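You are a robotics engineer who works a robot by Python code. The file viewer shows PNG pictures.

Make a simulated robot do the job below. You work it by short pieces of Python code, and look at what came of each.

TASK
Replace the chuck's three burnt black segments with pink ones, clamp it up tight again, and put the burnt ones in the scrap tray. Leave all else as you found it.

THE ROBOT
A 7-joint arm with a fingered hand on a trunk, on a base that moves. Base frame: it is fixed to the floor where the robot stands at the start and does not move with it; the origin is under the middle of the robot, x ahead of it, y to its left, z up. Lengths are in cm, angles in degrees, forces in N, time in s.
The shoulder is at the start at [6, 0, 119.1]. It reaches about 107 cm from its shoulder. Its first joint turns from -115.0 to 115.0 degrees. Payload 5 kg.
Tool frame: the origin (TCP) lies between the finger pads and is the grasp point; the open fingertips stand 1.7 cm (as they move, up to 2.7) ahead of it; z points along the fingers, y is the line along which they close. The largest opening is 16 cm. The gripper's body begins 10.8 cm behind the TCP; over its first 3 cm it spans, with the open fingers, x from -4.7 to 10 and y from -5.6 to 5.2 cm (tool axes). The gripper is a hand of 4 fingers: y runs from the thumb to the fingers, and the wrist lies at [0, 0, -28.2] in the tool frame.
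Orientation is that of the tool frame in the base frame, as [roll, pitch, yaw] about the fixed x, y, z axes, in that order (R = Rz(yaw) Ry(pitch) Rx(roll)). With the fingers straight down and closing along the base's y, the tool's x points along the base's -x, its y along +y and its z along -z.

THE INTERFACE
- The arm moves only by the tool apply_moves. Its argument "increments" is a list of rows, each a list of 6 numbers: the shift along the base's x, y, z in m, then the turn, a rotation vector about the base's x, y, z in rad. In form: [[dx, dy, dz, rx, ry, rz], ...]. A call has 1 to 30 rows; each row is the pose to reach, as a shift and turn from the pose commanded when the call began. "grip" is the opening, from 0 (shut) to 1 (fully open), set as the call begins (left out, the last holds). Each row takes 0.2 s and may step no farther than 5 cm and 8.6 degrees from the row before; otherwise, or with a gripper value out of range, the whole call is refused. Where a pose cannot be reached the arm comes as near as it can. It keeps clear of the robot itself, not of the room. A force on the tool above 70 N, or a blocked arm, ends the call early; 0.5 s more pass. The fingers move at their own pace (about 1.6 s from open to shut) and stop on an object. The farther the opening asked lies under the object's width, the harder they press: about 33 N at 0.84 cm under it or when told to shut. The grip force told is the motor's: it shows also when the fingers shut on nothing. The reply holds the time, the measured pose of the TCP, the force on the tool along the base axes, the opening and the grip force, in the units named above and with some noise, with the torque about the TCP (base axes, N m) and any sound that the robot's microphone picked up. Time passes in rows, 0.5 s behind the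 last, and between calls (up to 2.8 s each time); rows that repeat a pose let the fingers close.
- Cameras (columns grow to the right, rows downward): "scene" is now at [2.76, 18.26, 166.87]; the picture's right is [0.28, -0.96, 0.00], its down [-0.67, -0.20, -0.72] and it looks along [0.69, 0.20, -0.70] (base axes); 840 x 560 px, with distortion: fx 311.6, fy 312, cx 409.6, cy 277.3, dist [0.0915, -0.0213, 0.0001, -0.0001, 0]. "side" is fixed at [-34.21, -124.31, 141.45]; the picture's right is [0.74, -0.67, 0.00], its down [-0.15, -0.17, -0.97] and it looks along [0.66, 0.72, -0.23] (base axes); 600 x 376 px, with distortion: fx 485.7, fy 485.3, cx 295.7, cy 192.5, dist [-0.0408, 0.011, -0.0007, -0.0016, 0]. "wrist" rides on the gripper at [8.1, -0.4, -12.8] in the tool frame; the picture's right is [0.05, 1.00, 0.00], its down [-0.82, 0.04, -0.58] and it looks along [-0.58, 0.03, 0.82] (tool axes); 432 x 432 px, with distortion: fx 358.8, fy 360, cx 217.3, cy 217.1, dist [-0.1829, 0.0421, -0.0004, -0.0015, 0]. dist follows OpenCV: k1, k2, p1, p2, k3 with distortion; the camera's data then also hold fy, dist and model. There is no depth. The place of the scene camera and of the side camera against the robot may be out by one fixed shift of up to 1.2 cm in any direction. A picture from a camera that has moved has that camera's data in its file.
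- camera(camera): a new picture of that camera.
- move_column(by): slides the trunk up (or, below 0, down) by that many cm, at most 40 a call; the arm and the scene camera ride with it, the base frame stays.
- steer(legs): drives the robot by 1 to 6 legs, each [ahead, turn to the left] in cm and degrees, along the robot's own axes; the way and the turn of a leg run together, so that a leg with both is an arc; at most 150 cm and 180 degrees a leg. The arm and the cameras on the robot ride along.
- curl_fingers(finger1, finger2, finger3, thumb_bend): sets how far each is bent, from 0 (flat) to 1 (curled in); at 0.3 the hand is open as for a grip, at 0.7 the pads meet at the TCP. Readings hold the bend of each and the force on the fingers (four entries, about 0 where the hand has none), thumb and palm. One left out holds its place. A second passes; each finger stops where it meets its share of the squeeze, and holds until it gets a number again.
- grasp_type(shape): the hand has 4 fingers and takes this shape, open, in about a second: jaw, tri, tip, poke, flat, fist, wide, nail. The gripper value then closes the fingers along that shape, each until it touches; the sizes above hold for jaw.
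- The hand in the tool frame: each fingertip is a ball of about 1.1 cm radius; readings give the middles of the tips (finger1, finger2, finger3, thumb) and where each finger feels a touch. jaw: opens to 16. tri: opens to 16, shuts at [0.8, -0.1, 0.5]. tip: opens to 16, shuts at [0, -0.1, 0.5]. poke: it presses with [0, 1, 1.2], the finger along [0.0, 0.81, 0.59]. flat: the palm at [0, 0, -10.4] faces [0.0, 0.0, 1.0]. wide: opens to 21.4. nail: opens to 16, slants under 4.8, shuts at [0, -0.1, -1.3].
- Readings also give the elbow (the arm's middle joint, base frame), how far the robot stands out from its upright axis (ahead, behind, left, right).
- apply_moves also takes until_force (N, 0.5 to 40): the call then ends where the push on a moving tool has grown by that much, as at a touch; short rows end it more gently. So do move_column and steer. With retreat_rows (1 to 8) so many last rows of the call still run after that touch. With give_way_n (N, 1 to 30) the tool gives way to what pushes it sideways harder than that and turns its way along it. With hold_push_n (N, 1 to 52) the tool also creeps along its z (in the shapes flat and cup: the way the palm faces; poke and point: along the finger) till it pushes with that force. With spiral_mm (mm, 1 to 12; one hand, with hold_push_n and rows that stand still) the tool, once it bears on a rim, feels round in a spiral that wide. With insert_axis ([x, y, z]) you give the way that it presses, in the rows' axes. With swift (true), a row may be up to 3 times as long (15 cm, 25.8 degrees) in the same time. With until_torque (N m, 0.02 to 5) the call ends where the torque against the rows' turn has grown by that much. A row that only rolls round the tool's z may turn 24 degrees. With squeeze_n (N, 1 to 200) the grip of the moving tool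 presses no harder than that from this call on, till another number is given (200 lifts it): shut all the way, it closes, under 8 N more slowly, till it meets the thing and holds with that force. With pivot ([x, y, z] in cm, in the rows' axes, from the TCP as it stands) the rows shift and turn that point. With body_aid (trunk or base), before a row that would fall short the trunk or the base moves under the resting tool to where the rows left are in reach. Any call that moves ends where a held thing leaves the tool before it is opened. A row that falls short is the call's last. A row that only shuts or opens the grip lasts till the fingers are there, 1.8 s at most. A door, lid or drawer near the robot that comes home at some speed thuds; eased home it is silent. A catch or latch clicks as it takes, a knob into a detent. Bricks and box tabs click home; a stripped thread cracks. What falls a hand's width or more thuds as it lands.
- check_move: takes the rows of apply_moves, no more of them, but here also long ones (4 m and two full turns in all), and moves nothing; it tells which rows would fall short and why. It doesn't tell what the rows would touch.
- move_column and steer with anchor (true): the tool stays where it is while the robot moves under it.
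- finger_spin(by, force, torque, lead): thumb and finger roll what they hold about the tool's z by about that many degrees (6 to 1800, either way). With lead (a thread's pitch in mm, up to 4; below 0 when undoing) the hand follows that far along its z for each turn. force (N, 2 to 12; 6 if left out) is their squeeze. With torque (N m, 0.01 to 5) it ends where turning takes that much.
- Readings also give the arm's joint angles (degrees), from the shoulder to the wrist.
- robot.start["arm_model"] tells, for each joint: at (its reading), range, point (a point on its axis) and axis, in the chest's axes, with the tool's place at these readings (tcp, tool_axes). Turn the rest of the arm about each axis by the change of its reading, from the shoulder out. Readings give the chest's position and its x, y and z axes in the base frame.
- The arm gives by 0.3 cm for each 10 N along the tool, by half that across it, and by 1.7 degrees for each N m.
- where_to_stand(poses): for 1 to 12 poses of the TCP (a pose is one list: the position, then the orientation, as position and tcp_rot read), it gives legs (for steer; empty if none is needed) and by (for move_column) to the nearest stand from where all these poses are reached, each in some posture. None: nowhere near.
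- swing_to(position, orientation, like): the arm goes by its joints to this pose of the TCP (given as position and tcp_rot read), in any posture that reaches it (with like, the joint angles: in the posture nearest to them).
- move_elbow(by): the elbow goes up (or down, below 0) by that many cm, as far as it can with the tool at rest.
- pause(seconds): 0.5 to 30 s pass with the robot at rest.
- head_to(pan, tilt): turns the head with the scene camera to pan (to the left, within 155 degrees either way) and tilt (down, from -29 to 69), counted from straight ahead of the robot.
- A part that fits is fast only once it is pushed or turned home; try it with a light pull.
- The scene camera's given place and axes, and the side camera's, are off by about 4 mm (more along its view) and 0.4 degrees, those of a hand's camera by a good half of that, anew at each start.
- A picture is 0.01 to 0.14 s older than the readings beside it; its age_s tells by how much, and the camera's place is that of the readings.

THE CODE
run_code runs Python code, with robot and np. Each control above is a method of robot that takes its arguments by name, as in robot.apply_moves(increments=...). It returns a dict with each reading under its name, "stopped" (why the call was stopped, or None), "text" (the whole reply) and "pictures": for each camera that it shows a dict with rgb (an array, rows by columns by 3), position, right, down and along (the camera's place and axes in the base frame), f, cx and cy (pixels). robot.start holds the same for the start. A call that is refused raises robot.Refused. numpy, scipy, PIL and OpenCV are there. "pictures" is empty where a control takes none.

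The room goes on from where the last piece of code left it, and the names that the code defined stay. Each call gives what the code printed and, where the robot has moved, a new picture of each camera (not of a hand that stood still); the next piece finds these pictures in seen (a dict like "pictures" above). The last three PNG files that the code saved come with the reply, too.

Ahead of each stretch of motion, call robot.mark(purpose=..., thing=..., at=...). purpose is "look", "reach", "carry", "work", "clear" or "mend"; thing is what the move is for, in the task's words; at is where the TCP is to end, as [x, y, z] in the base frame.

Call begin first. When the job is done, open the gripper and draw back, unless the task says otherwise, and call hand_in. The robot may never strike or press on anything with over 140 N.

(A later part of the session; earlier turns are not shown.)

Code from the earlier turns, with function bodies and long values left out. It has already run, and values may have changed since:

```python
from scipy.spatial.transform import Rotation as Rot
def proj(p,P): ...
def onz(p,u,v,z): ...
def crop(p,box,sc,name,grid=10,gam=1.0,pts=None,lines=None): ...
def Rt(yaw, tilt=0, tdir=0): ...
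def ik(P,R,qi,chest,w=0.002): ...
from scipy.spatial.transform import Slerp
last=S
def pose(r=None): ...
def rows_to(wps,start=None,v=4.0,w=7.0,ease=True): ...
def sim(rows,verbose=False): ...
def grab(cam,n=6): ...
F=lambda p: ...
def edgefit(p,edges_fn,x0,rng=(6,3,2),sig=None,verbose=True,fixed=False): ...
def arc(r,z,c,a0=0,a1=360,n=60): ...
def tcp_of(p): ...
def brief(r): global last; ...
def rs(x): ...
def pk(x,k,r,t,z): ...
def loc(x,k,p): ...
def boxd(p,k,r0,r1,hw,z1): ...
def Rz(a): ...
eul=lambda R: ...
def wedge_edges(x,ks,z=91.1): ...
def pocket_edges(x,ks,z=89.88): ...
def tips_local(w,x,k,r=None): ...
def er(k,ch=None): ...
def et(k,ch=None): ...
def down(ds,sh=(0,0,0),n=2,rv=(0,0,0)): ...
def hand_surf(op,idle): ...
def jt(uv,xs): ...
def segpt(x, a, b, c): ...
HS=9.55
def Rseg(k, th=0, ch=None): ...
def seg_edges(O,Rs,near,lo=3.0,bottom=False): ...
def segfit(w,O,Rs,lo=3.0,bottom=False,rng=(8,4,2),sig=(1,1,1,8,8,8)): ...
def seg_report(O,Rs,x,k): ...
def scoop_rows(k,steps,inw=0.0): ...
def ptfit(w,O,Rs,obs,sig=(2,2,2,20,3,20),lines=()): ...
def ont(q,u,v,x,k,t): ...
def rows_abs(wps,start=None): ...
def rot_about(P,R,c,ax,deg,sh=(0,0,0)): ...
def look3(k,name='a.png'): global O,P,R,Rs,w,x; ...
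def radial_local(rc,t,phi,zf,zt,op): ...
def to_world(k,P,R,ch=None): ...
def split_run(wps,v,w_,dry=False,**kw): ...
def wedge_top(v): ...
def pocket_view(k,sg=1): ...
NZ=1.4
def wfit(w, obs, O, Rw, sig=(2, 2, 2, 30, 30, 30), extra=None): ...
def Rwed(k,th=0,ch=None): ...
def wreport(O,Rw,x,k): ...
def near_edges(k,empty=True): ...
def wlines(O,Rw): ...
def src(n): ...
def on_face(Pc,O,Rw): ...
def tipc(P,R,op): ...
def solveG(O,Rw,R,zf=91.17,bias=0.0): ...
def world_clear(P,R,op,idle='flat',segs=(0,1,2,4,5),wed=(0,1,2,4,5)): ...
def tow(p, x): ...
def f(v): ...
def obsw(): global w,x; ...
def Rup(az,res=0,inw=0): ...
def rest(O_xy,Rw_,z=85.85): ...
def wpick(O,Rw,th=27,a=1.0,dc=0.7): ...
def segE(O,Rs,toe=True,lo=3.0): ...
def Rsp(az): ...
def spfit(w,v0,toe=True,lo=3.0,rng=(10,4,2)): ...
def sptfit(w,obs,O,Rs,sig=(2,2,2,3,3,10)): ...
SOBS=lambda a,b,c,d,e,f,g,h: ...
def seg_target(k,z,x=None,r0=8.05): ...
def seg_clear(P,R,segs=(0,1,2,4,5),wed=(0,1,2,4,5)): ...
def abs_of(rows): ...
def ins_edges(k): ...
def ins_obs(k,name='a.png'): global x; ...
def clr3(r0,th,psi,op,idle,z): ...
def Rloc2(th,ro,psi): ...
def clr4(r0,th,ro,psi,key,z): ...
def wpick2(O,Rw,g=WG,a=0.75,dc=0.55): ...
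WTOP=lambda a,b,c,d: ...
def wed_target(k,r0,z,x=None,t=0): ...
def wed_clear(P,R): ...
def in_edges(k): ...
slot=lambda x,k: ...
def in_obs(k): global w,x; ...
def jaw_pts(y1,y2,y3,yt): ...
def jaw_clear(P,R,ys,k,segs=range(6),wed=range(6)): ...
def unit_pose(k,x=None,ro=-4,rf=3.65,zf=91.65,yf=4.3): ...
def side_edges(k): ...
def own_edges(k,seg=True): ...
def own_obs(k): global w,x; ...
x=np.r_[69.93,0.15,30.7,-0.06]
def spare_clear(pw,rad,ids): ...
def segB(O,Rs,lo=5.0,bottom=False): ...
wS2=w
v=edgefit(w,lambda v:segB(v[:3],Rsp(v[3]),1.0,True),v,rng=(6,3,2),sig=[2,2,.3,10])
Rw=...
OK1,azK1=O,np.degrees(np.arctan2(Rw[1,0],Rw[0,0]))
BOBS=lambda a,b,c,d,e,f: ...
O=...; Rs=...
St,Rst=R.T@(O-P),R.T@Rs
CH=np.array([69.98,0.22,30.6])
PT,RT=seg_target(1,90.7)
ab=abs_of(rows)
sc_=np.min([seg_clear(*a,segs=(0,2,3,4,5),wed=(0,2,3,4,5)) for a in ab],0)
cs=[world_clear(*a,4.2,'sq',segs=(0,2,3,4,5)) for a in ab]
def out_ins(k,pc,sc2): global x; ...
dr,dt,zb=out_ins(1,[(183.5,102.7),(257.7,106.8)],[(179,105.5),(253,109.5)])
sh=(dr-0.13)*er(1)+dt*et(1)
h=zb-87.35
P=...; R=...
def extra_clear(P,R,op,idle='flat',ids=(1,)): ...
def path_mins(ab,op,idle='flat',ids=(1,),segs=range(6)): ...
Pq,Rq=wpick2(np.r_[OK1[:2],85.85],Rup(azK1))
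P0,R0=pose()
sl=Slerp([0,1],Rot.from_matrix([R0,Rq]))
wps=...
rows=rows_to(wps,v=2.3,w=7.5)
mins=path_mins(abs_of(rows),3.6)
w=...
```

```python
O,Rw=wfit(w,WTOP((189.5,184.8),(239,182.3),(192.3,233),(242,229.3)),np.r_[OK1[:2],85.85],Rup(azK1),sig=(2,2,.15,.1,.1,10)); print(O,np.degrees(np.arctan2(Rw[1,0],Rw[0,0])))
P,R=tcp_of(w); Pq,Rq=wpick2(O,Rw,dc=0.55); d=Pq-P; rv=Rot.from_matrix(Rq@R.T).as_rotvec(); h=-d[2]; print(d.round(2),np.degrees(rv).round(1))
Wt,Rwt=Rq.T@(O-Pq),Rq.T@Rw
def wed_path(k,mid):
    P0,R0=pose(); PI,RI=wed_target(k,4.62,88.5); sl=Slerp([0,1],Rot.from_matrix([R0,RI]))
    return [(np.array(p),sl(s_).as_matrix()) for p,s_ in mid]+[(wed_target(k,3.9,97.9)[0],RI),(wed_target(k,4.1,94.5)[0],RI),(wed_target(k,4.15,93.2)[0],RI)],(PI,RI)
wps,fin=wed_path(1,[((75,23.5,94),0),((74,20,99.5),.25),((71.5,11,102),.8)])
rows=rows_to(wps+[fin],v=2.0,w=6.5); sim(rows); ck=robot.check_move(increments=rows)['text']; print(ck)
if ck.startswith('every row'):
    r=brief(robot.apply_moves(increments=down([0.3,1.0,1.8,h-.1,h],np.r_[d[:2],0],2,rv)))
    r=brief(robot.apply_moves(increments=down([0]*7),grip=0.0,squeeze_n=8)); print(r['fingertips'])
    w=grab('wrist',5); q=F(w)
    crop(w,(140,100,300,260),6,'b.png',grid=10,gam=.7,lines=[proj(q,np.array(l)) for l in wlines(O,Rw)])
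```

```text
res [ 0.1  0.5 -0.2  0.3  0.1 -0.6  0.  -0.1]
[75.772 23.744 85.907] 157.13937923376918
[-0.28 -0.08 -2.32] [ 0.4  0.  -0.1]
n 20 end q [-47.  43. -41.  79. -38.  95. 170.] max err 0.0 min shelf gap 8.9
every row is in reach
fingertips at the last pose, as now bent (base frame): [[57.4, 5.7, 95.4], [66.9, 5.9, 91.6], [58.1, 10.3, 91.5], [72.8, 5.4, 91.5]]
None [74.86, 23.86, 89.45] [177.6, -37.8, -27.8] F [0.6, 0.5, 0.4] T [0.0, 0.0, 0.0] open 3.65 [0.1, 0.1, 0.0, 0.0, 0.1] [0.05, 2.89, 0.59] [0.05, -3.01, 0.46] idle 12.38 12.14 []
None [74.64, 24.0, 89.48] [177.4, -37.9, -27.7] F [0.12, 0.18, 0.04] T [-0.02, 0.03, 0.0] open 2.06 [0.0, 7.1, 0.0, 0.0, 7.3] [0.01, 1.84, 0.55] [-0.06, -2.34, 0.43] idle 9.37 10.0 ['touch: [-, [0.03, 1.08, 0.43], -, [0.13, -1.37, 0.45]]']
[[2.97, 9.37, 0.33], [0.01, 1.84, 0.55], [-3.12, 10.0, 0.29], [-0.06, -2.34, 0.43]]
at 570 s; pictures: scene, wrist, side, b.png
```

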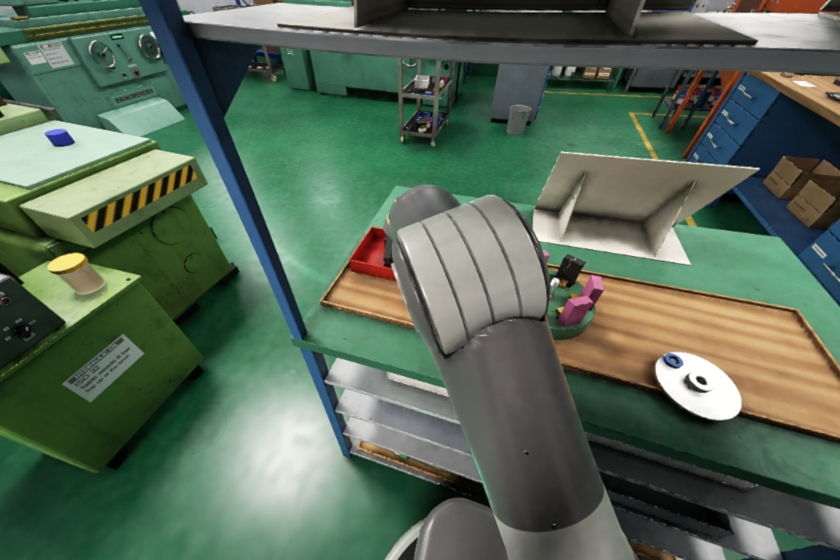

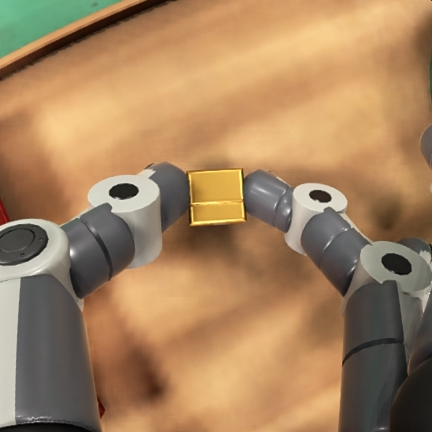

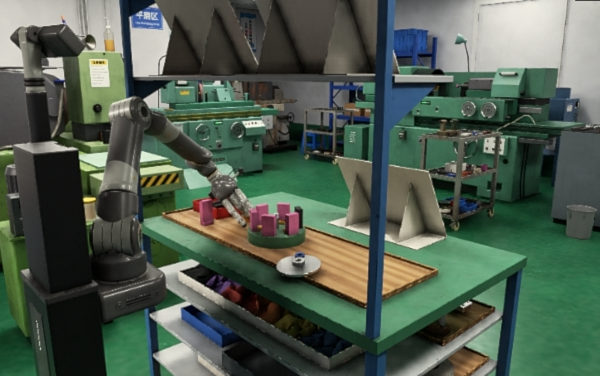

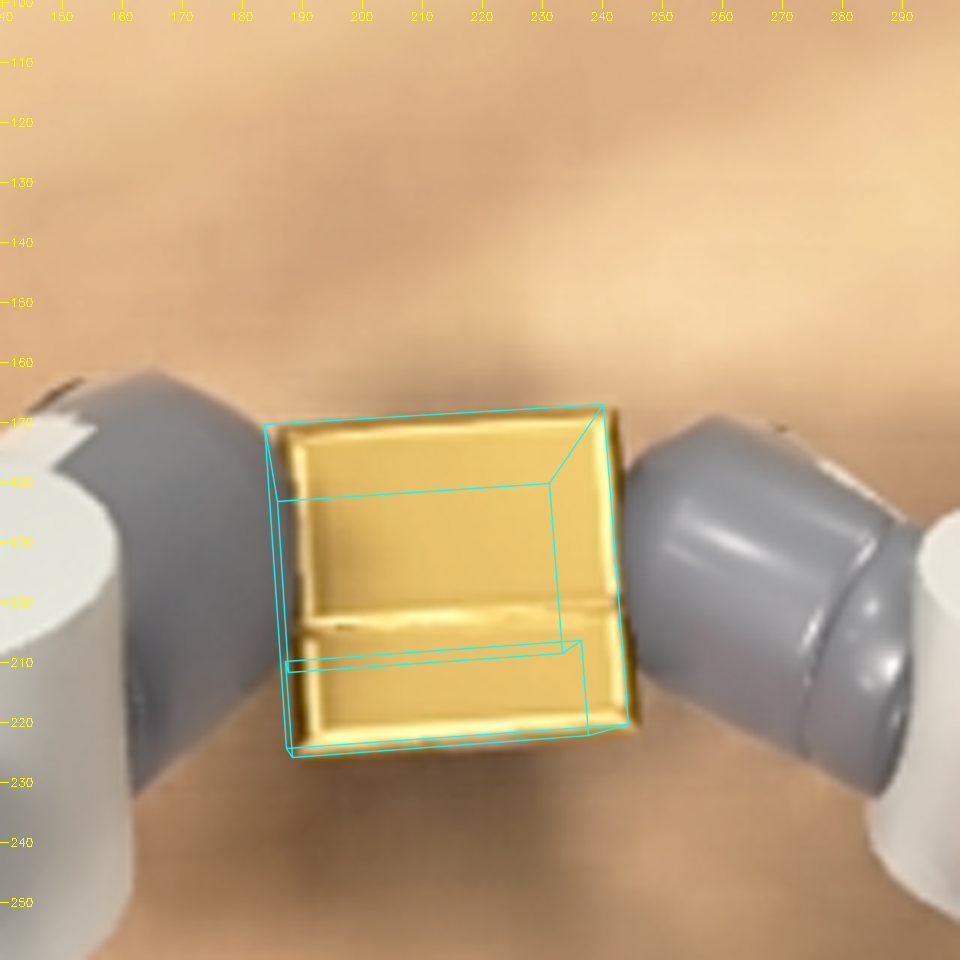

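```python
P,R=tcp_of(w)
O,Rw=wfit(w,WTOP((186.3,170.7),(243,167.5),(189,226),(246.7,222)),O,Rw,sig=(2,2,.1,.5,.5,10))
Wt,Rwt=R.T@(O-P),R.T@Rw; print([on_face(P+R@np.array(last['fingertips'][i]),O,Rw) for i in (1,3)],np.degrees(np.arctan2(Rw[1,0],Rw[0,0])))
P0,R0=pose()
wps,fin=wed_path(1,[(P0+[0,0,3.5],0),((74,20,99.5),.25),((71.5,11,102),.8)])
rows=rows_to(wps,v=1.9,w=6.5); sim(rows); ab=abs_of(rows); mins=path_mins(ab,1.9,'sq'); print(mins,min(wed_clear(*a) for a in ab))
ck=robot.check_move(increments=rows)['text']; print(ck)
if ck.startswith('every row') and min(mins.values())>0.3:
    robot.mark(purpose='carry',thing='second brass wedge into its slot at the left segment',at=[float(a) for a in fin[0]])
    r=brief(robot.apply_moves(increments=rows+[rows[-1]])); print(r['joint angles'],r['fingertips'])
    L=in_obs(1); crop(w,(150,130,290,290),6,'a.png',grid=10,gam=.7,lines=[proj(F(w),np.array(e)) for e in wlines(tcp_of(w)[0]+tcp_of(w)[1]@Wt,tcp_of(w)[1]@Rwt)[:2]+[slot(x,1)]])
```

```text
res [-0.1  0.4 -0.2  0.6  0.4 -0.7 -0.1 -0.3]
[array([0.96, 1.85, 3.21]), array([ 0.66, -2.32,  3.13])] 156.6242874363938
n 20 end q [-47.  40. -42.  76. -42. 101. 165.] max err 0.0 min shelf gap 8.9
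{'seg': 0.24, 'wed': 4.21, 'stud': 3.37, 'body': 3.69, 'board': 1.26, 'disc': 24.45, 'tray': 1.92, 'spare': 2.51, 'palm': 8.65} 0.5
every row is in reach
fingertips at the last pose, as now bent (base frame): [[60.5, 3.7, 98.6], [68.1, 5.2, 96.4], [60.2, 8.5, 95.0], [72.3, 5.0, 96.4]]
at 570 s; pictures: scene, wrist, side
```

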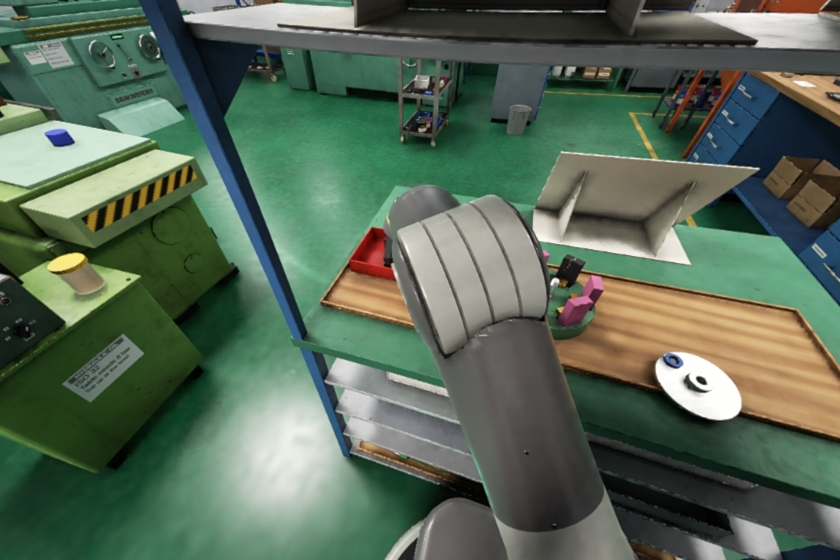

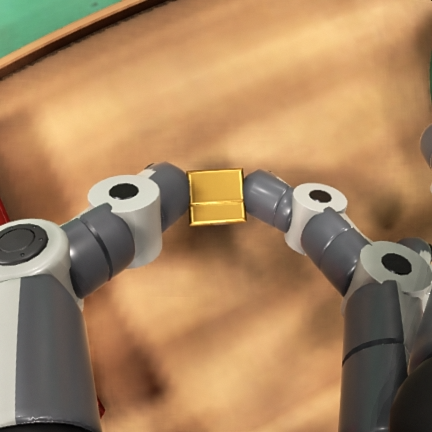

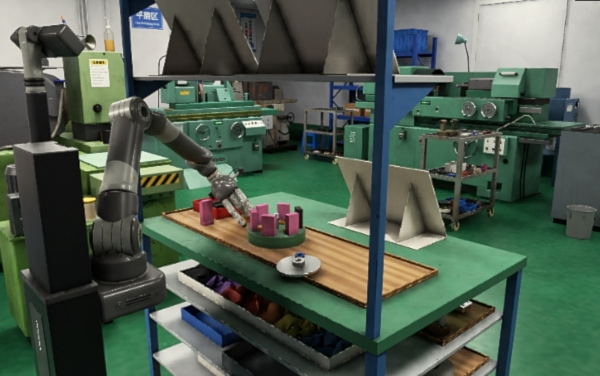

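```python
wps=wps[:-2]+[(wed_target(1,4.05,93.8)[0],wps[-1][1])]
rows=rows_to(wps,v=1.9,w=6.5); ab=abs_of(rows); mins=path_mins(ab,1.9,'sq'); print(mins,[float(world_clear(*a,1.9,'sq',segs=range(6))['seg']) for a in ab])
if min(mins.values())>0.3:
    robot.mark(purpose='carry',thing='second brass wedge into its slot at the left segment',at=[float(a) for a in fin[0]])
    r=brief(robot.apply_moves(increments=rows+[rows[-1]])); print(r['joint angles'],r['fingertips'])
    L=in_obs(1); crop(w,(150,130,290,290),6,'a.png',grid=10,gam=.7,lines=[proj(F(w),np.array(e)) for e in wlines(tcp_of(w)[0]+tcp_of(w)[1]@Wt,tcp_of(w)[1]@Rwt)[:2]+[slot(x,1)]])
```

```text
{'seg': 0.5, 'wed': 4.8, 'stud': 3.45, 'body': 3.7, 'board': 1.28, 'disc': 24.58, 'tray': 1.94, 'spare': 2.52, 'palm': 8.95} [4.25, 4.25, 4.07, 3.3, 2.8, 3.05, 3.85, 3.89, 4.3, 4.85, 4.13, 3.74, 3.54, 3.33, 3.14, 2.82, 1.76, 0.84, 0.5]
None [70.12, 5.34, 97.41] [177.4, -38.1, -93.7] F [-0.1, -0.2, -2.6] T [0.0, 0.01, -0.01] open 2.06 [0.0, 7.2, 0.1, 0.0, 7.1] [0.01, 1.84, 0.55] [-0.06, -2.34, 0.43] idle 9.51 9.72 ['touch: [-, [-0.04, 1.07, 0.5], -, [-0.03, -1.26, 0.52]]']
[-47.8, 40.4, -43.7, 76.1, -41.3, 101.7, 163.7] [[3.02, 9.51, 0.45], [0.01, 1.84, 0.55], [-3.0, 9.72, 0.4], [-0.06, -2.34, 0.43]]
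edgefit [70.202  0.254 30.761 -0.076] n 239 / 259 med 0.49
foot in [ 4.05  0.02 93.79] foot out [ 5.55  0.02 93.79] top in [ 4.06  0.01 97.51] top out [ 6.33  0.01 97.51] tilt 0.2 side -0.2 yaw 0.0
at 574 s; pictures: scene, wrist, side, b.png, a.png
```

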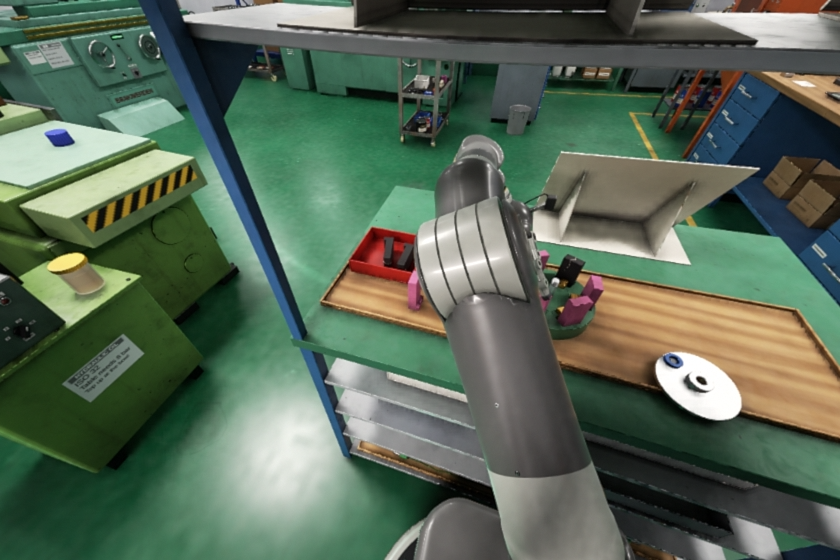

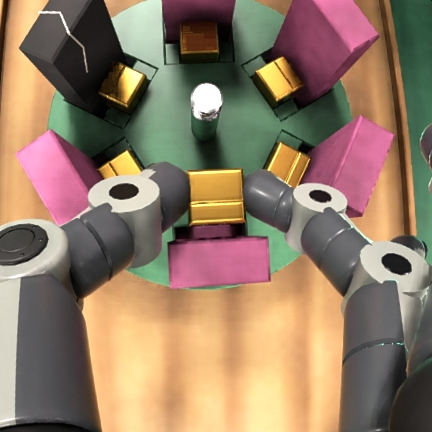

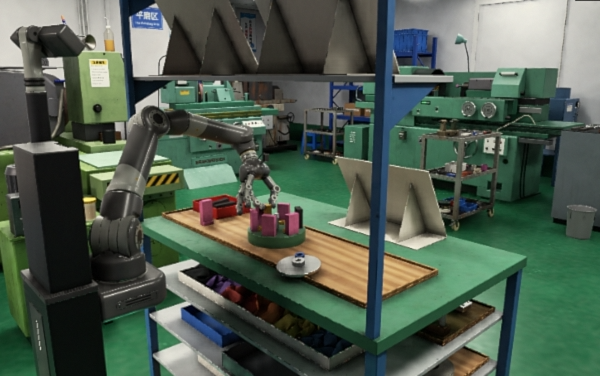

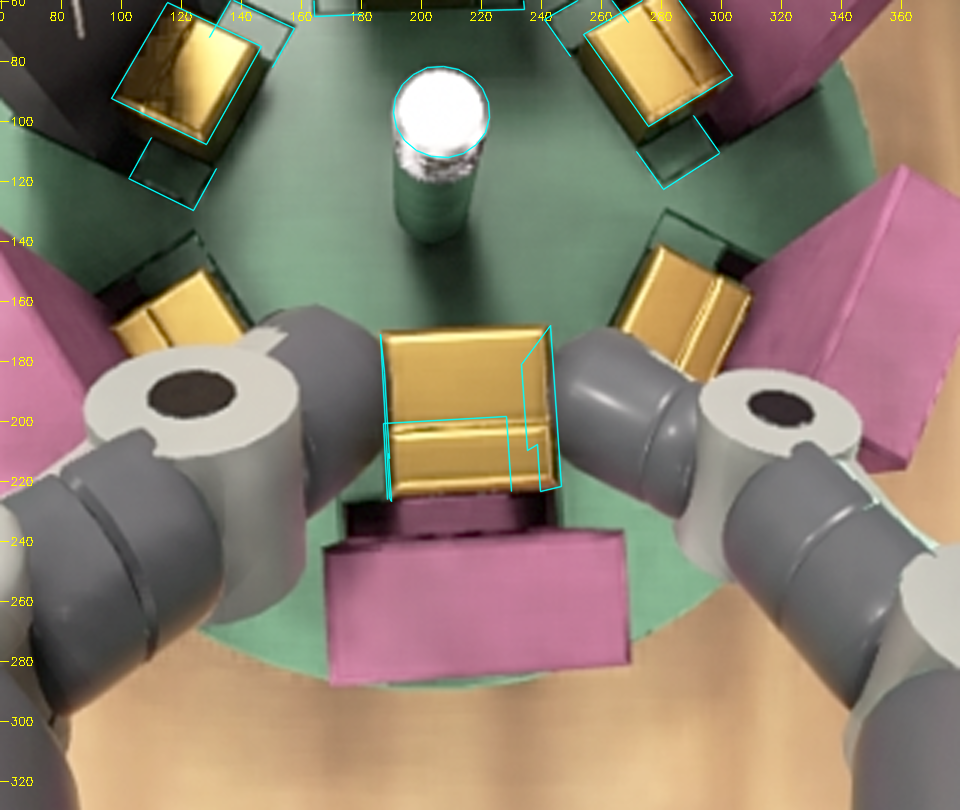

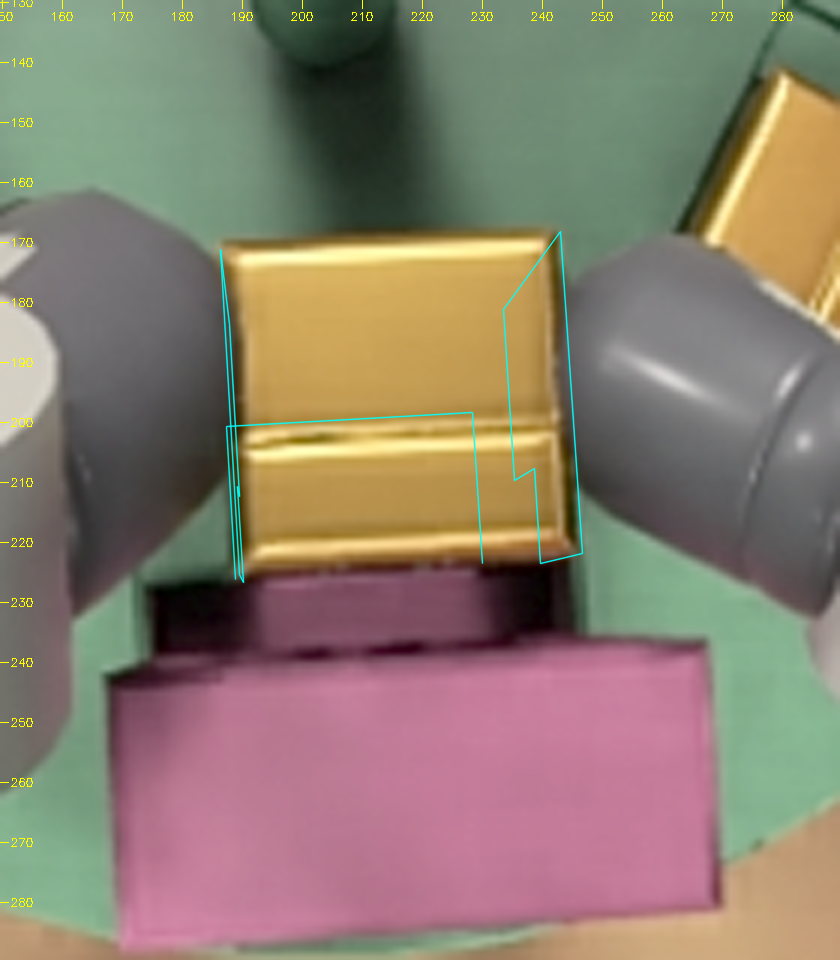

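```python
P,R=tcp_of(w)
O,Rw=wfit(w,WTOP((186.3,170),(243,168),(188.5,226),(246,222.3)),P+R@Wt,R@Rwt,sig=(2,2,.05,.3,.3,10)); Wt,Rwt=R.T@(O-P),R.T@Rw; wreport(O,Rw,x,1)
L=loc(x,1,O-[0,0,x[3]]); yw=-np.arcsin(Rw[:,0]@et(1,x))
sh=(4.63-L[0])*er(1)+(0-L[1])*et(1); h=L[2]-90.35
r=brief(robot.apply_moves(increments=down([0.2,0.7,1.4,2.1,h-.7,h-.25,h],sh,4,(0,0,yw))))
L=in_obs(1)
sh=(4.62-L[0])*er(1)+(0-L[1])*et(1); print(sh)
if np.linalg.norm(sh)<0.3 and np.linalg.norm(last['ft_force'][:2])<2.5:
    r=brief(robot.apply_moves(increments=down([0.05,0.2,0.35,0.5,0.7,0.95,1.2,1.45,1.65,1.85,2.05,2.25],sh,1),until_force=4))
    L=in_obs(1)
```

```text
res [-0.1  0.8 -0.1  0.5  0.2 -1.  -0.  -0.2]
foot in [ 4.05  0.02 93.8 ] foot out [ 5.55  0.   93.8 ] top in [ 4.06  0.01 97.52] top out [ 6.33 -0.02 97.52] tilt 0.2 side -0.2 yaw -0.7
None [70.12, 5.8, 93.93] [178.0, -37.7, -93.6] F [0.1, 0.3, -1.6] T [0.0, -0.01, -0.02] open 2.06 [0.0, 7.3, 0.1, 0.1, 7.3] [0.01, 1.84, 0.55] [-0.06, -2.34, 0.43] idle 9.51 9.72 ['touch: [-, [-0.08, 1.21, 0.53], -, [0.01, -1.3, 0.33]]']
edgefit [70.017  0.252 30.745 -0.043] n 203 / 259 med 0.51
foot in [ 4.52 -0.09 90.4 ] foot out [ 6.02 -0.1  90.39] top in [ 4.52 -0.06 94.12] top out [ 6.79 -0.07 94.11] tilt 0.1 side 0.4 yaw -0.3
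[-0.091  0.099  0.   ]
None [69.83, 6.0, 91.76] [178.2, -37.8, -93.3] F [1.6, 0.5, 0.9] T [0.01, -0.04, 0.02] open 2.09 [0.0, 7.1, 0.0, 0.0, 9.7] [0.01, 1.84, 0.55] [-0.06, -2.34, 0.43] idle 9.51 9.72 ['touch: [-, [-0.07, 1.23, 0.48], -, [-0.2, -1.52, 0.7]]']
edgefit [69.961  0.265 30.526 -0.154] n 150 / 259 med 0.52
foot in [ 4.69  0.01 88.26] foot out [ 6.19  0.01 88.26] top in [ 4.68  0.03 91.98] top out [ 6.95  0.03 91.99] tilt -0.1 side 0.3 yaw 0.1
at 578 s; pictures: scene, wrist, side, b.png
```

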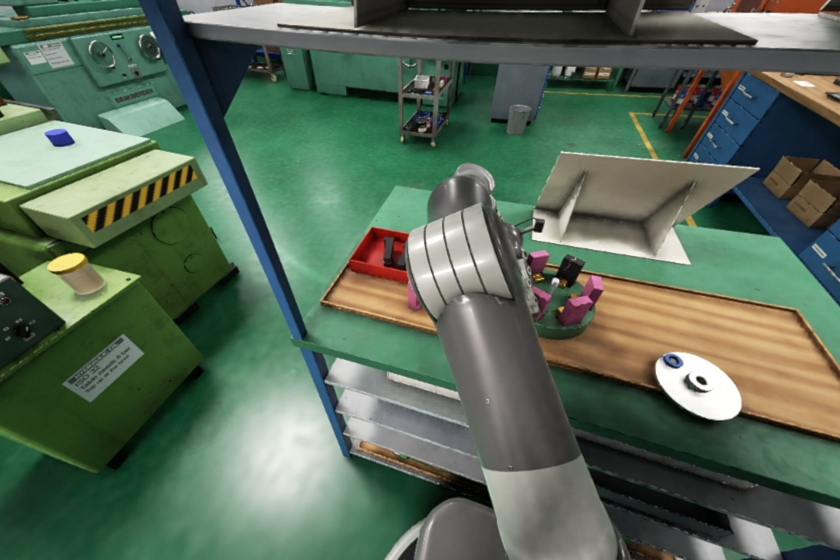

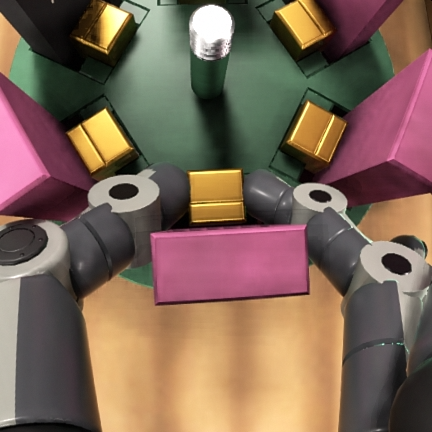

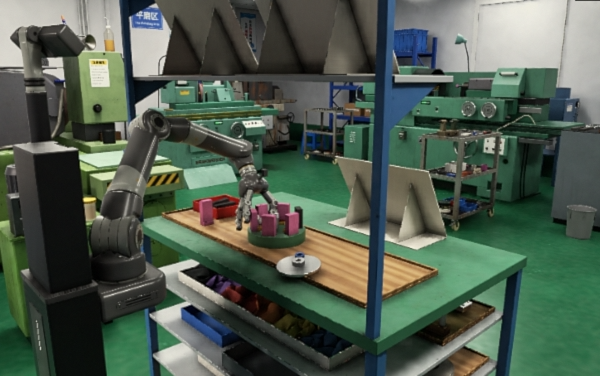

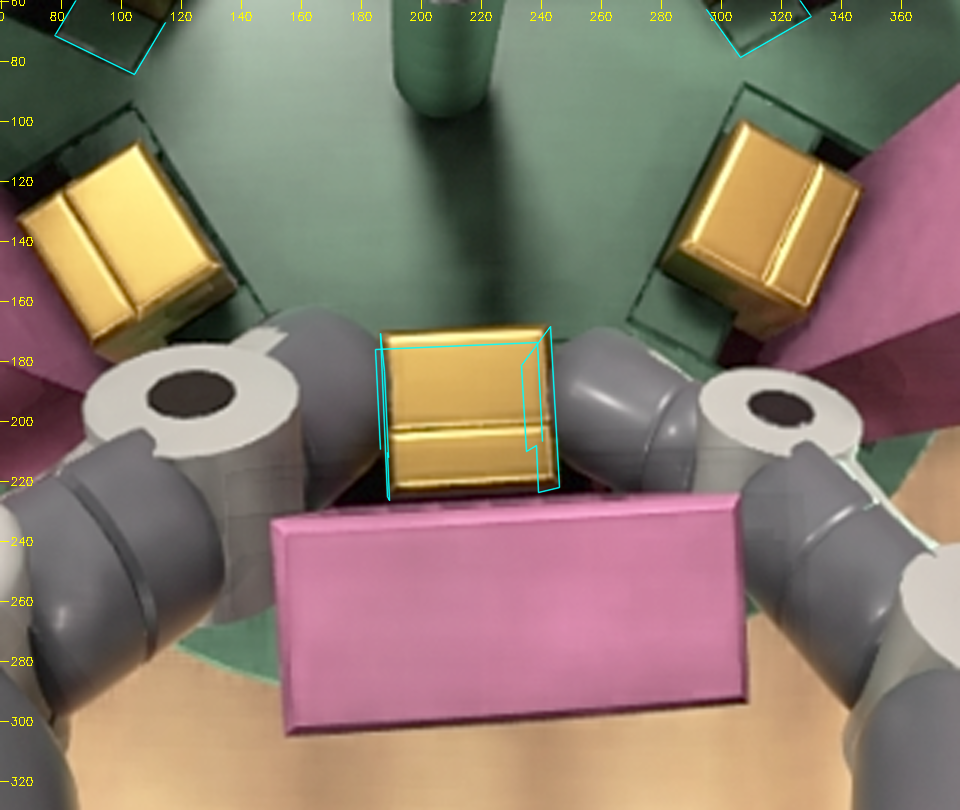

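```python
P0,R0=pose()
robot.mark(purpose='clear',thing='second brass wedge in its slot',at=[float(P0[0]),float(P0[1]),99.0])
r=brief(robot.apply_moves(increments=down([-0.15,-0.15,-0.15,-0.15,-0.4,-1.1,-2.3,-3.8,-5.4,-6.8,-7.4]),grip=0.185))
w=grab('wrist',5); q=F(w)
x=edgefit(w,in_edges(1),np.r_[CH,-.05],rng=(10,5,2),sig=[1,1,1,.15])
crop(w,(80,60,360,310),3.4,'b.png',grid=20,gam=.7,lines=[proj(q,np.array(e)) for e in wedge_edges(x,[1],91.1+x[3])])
CH=np.array([70.02,0.22,30.65])
PU,RU=unit_pose(5,ro=0,rf=3.8,zf=91.2,yf=4.7); print(PU,eul(RU))
P0,R0=pose()
wps=[(P0+[0,0,2.2],Rt(-85,30,-90)),(np.array([70,4,102]),Rt(-45,8,-90)),(np.array([71,2,101.5]),Rt(30)),(np.array([73,0,101.3]),Rt(110)),(np.array([75,-2,101]),Rt(180)),(PU+[0,0,8.3],RU)]
rows=rows_to(wps,v=2.2,w=8.3); sim(rows); print(path_mins(abs_of(rows),3.1))
big=rows_to(wps+[(PU,RU)],v=4,w=20,ease=False); print(len(big))
qn=np.array(last['joint angles'],float); chest=np.array(last['chest position'])
for bx in (0,3):
  for dz in (-8,0,6):
    for th in (33,38):
        Pi,Ri=wpick2(pk(np.r_[CH,0],5,4.62,0,88.4),Rwed(5),g=(th,2,-6)); o=[]
        for up_ in (0,9.5):
            qq,e=ik(Pi+[0,0,up_],Ri,np.array([10,50,10,50,-40,130,-110.]),chest+[bx,0,dz],w=0.01); o.append((qq.round(0).astype(int).tolist(),round(e,2)))
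        print(bx,dz,th,o)
```

```text
None [69.99, 6.07, 99.04] [178.2, -37.8, -93.4] F [0.5, -0.3, -0.2] T [-0.03, -0.01, -0.02] open 2.89 [0.1, 0.1, 0.0, 0.0, 0.1] [0.02, 2.53, 0.61] [-0.04, -2.79, 0.45] idle 12.16 11.96 []
edgefit [70.063  0.314 30.749 -0.069] n 241 / 259 med 0.46
[77.429 -3.946 91.82 ] [-180.0, 0.0, -119.35000000000001]
n 44 end q [  27.   39.   44.   64.  -59.  104. -172.] max err 0.0 min shelf gap 3.7
{'seg': 1.5, 'wed': 7.06, 'stud': 4.3, 'body': 8.09, 'board': 12.09, 'disc': 18.76, 'tray': 22.09, 'spare': 9.0, 'palm': 11.15}
20
0 -8 33 [([15, 56, 21, 32, -71, 164, -128], np.float64(1.17)), ([20, 48, 30, 36, -73, 164, -123], np.float64(4.69))]
0 -8 38 [([18, 57, 27, 35, -73, 164, -126], np.float64(2.64)), ([23, 49, 35, 38, -74, 164, -121], np.float64(6.09))]
0 0 33 [([12, 59, 9, 38, -48, 145, -118], np.float64(0.04)), ([16, 55, 23, 33, -72, 164, -127], np.float64(1.67))]
0 0 38 [([14, 64, 15, 30, -66, 164, -131], np.float64(0.42)), ([19, 56, 29, 35, -73, 164, -125], np.float64(3.13))]
0 6 33 [([13, 60, 9, 44, -39, 132, -110], np.float64(0.01)), ([12, 59, 9, 33, -58, 158, -127], np.float64(0.12))]
0 6 38 [([13, 67, 9, 34, -49, 148, -121], np.float64(0.06)), ([16, 61, 22, 32, -71, 164, -128], np.float64(1.29))]
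3 -8 33 [([14, 50, 11, 42, -56, 155, -124], np.float64(0.07)), ([22, 46, 31, 41, -73, 164, -123], np.float64(3.14))]
3 -8 38 [([19, 54, 26, 40, -71, 164, -127], np.float64(0.91)), ([25, 47, 37, 43, -73, 164, -121], np.float64(4.55))]
3 0 33 [([14, 51, 9, 52, -39, 133, -110], np.float64(0.0)), ([14, 51, 13, 40, -63, 162, -129], np.float64(0.12))]
3 0 38 [([14, 56, 10, 46, -47, 146, -118], np.float64(0.03)), ([21, 53, 28, 41, -72, 164, -126], np.float64(1.43))]
3 6 33 [([14, 54, 9, 57, -33, 122, -105], np.float64(0.01)), ([14, 50, 9, 49, -44, 141, -115], np.float64(0.01))]
3 6 38 [([14, 58, 10, 50, -38, 133, -112], np.float64(0.0)), ([15, 55, 12, 42, -56, 156, -125], np.float64(0.07))]
at 581 s; pictures: scene, wrist, side, b.png
```

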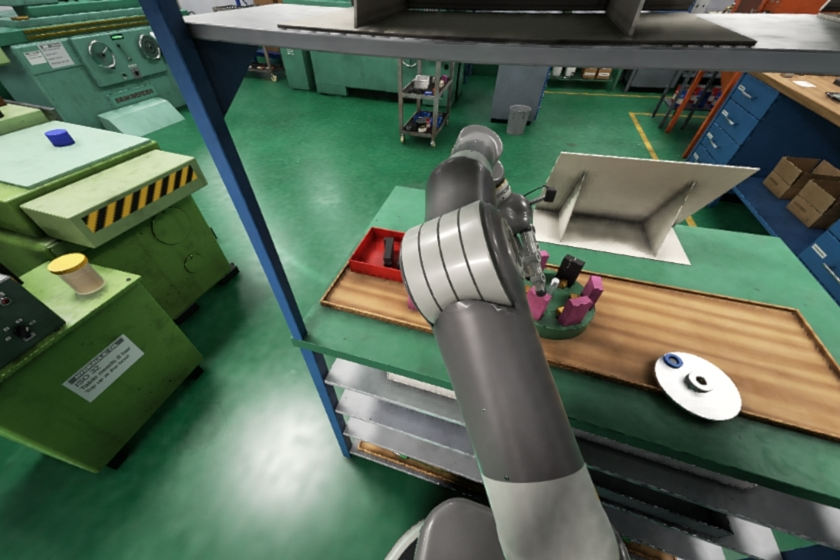

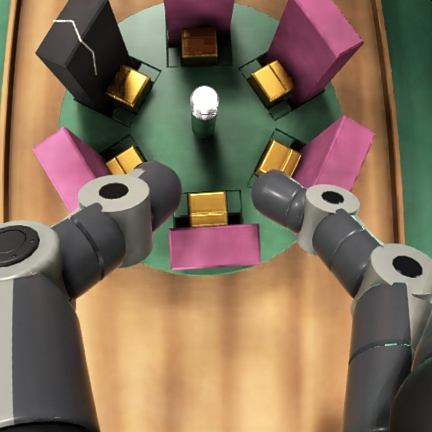

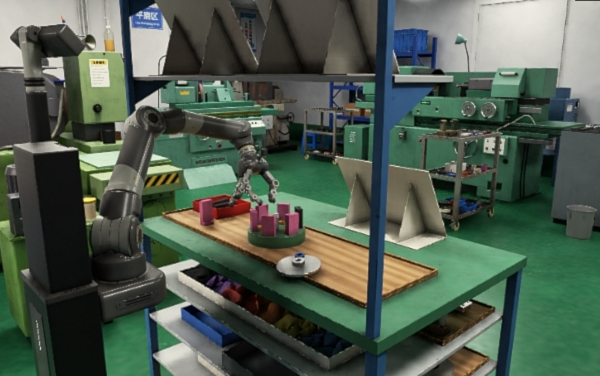

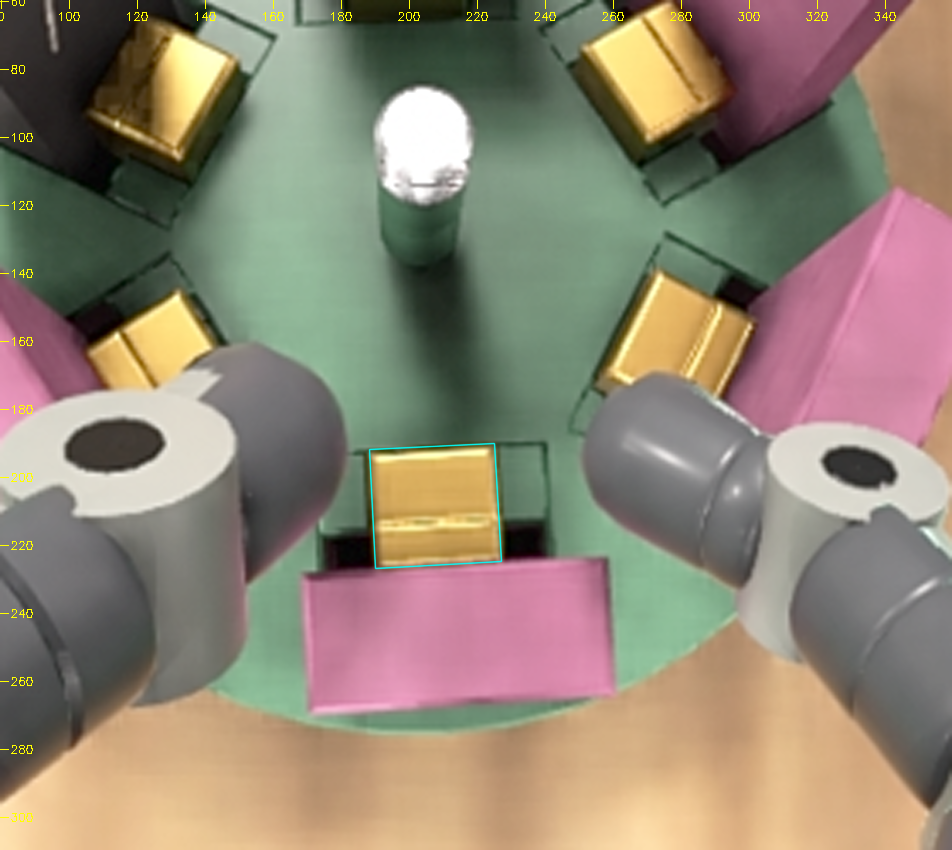

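```python
ck=robot.check_move(increments=big)['text']; print(ck)
if ck.startswith('every row'):
    robot.mark(purpose='reach',thing='far burnt segment with its wedge',at=[float(a) for a in PU])
    r=split_run(wps,2.2,8.3,grip=0.3); print(r['joint angles'],r['elbow'])
    r=brief(robot.grasp_type(shape='jaw'))
    r=brief(robot.apply_moves(increments=down([0,0.1,0.2,0.4,0.6,0.7]),grip=0.45)); print(r['bend'],r['fingertips'],r['joint angles'])
    w=grab('wrist',5); q=F(w)
    x=edgefit(w,own_edges(5),np.r_[CH,-.05],rng=(10,5,2),sig=[1,1,1,.15]); tips_local(w,x,5)
    crop(w,(0,0,432,432),2,'a.png',grid=20,gam=.8,lines=[proj(q,np.array(e)) for e in own_edges(5)(x)])
```

```text
would fall short: row 10, 11, 12, 13, 14 (row 10: joint 6, 7 at its end (1 is at the shoulder); short by 0.3 cm and 86.0 degrees; another posture of the arm reaches the last pose; with body_aid the robot looks for a place from which the rows are in reach)
fingertips at the last pose, as now bent (base frame): [[65.3, -0.7, 93.1], [75.2, -2.8, 91.2], [68.4, 4.4, 93.0], [79.8, -5.4, 91.4]]
at 581 s; pictures: scene, wrist, side
```

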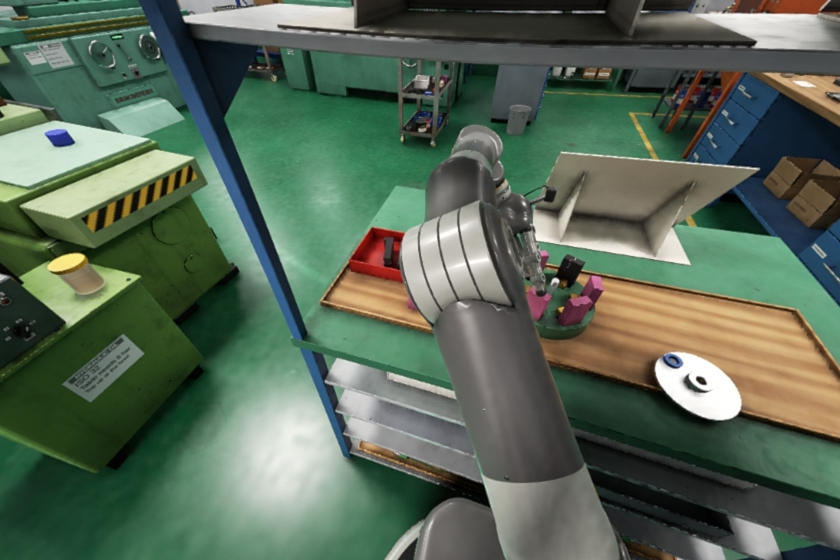

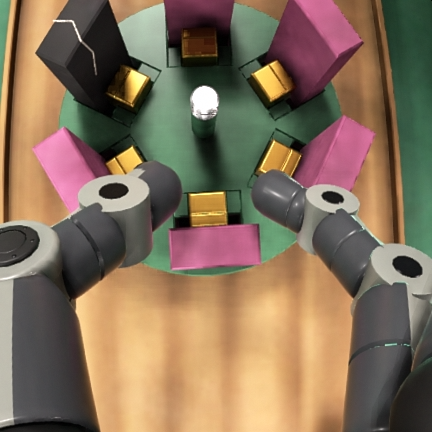

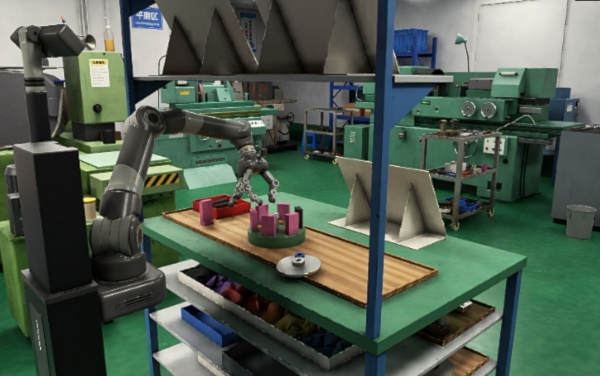

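```python
wa_=[(P0+[0,0,2.2],Rt(-85,30,-90)),(np.array([70,4,102]),Rt(-45,8,-90)),(np.array([71,2,101.5]),Rt(20)),(np.array([72.3,0.8,101.3]),Rt(72))]
rows=rows_to(wa_,v=2.2,w=8.3); ck=robot.check_move(increments=rows)['text']; print(len(rows),ck)
if ck.startswith('every row'):
    robot.mark(purpose='reach',thing='far burnt segment with its wedge',at=[float(a) for a in PU])
    r=brief(robot.apply_moves(increments=rows,grip=0.3)); print(r['joint angles'],r['elbow'])
    wb_=[(np.array([74.5,-1.5,101.2]),Rt(160)),(PU+[0,0,8.3],RU)]
    rows=rows_to(wb_,v=2.2,w=8.3); sim(rows); ck=robot.check_move(increments=rows+[rows[-1][:2]+[rows[-1][2]-d_/100]+rows[-1][3:] for d_ in (4,8.3)])['text']; print(len(rows),ck)
    if ck.startswith('every row'):
        r=brief(robot.apply_moves(increments=rows)); print(r['joint angles'],r['elbow'])
        r=brief(robot.grasp_type(shape='jaw'))
        r=brief(robot.apply_moves(increments=down([0,0.1,0.2,0.4,0.6,0.7]),grip=0.45)); print(r['bend'],r['fingertips'],r['joint angles'])
        w=grab('wrist',5); q=F(w)
        x=edgefit(w,own_edges(5),np.r_[CH,-.05],rng=(10,5,2),sig=[1,1,1,.15]); tips_local(w,x,5)
        crop(w,(0,0,432,432),2,'a.png',grid=20,gam=.8,lines=[proj(q,np.array(e)) for e in own_edges(5)(x)])
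```

```text
24 every row is in reach
fingertips at the last pose, as now bent (base frame): [[84.8, -0.1, 102.6], [74.6, 0.0, 100.6], [82.8, -5.8, 102.5], [69.6, 1.6, 100.9]]
None [72.3, 0.74, 101.56] [179.9, -0.1, 72.1] F [0.5, -0.3, -0.4] T [-0.03, -0.01, 0.01] open 4.7 [0.1, 0.1, 0.0, 0.0, 0.0] [0.02, 3.39, 0.69] [0.01, -3.61, 0.42] idle 12.16 12.5 []
[-9.5, 24.5, -12.5, 76.7, -23.3, 94.9, -13.6] [32.84, 2.16, 132.93]
n 23 end q [  27.   39.   44.   64.  -59.  104. -172.] max err 0.0 min shelf gap 4.1
23 every row is in reach
fingertips at the last pose, as now bent (base frame): [[65.3, -0.6, 92.8], [74.4, -2.3, 90.9], [67.9, 4.8, 93.1], [80.5, -5.7, 91.2]]
None [77.42, -3.91, 100.01] [179.7, 0.1, -119.1] F [-0.2, -0.6, 0.1] T [0.03, 0.02, 0.01] open 4.7 [0.0, 0.0, 0.1, 0.0, 0.0] [0.02, 3.39, 0.69] [0.01, -3.61, 0.42] idle 12.16 12.5 []
[27.0, 39.1, 42.7, 64.0, -57.7, 103.7, -172.7] [38.43, -9.77, 127.45]
None [77.42, -3.91, 100.04] [179.9, 0.0, -119.2] F [0.4, -0.4, -0.6] T [-0.01, -0.01, -0.01] open 15.97 [0.0, 0.0, 0.0, 0.0, 0.1] [-0.01, 8.81, 0.72] [-0.03, -8.97, 0.5] idle 9.28 9.26 []
None [77.45, -3.96, 99.35] [179.9, 0.0, -119.2] F [0.0, 0.3, -0.3] T [0.0, 0.0, 0.02] open 7.18 [0.0, 0.1, 0.0, 0.1, 0.0] [0.05, 4.63, 0.68] [-0.03, -4.88, 0.43] idle 4.63 4.63 []
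[0.52, 0.52, 0.52, 0.52] [[3.06, 4.63, 0.61], [0.05, 4.63, 0.68], [-3.01, 4.63, 0.5], [-0.03, -4.88, 0.43]] [27.1, 39.2, 42.7, 64.8, -57.3, 102.5, -171.9]
edgefit [70.107  0.218 30.363  0.108] n 132 / 168 med 0.62
finger [ 3.74 -0.   98.49]  thumb [13.25  0.16 98.71]  tcp [77.43 -3.85 99.26] [ 179.8    0.2 -119.1]
at 595 s; pictures: scene, wrist, side, a.png
```

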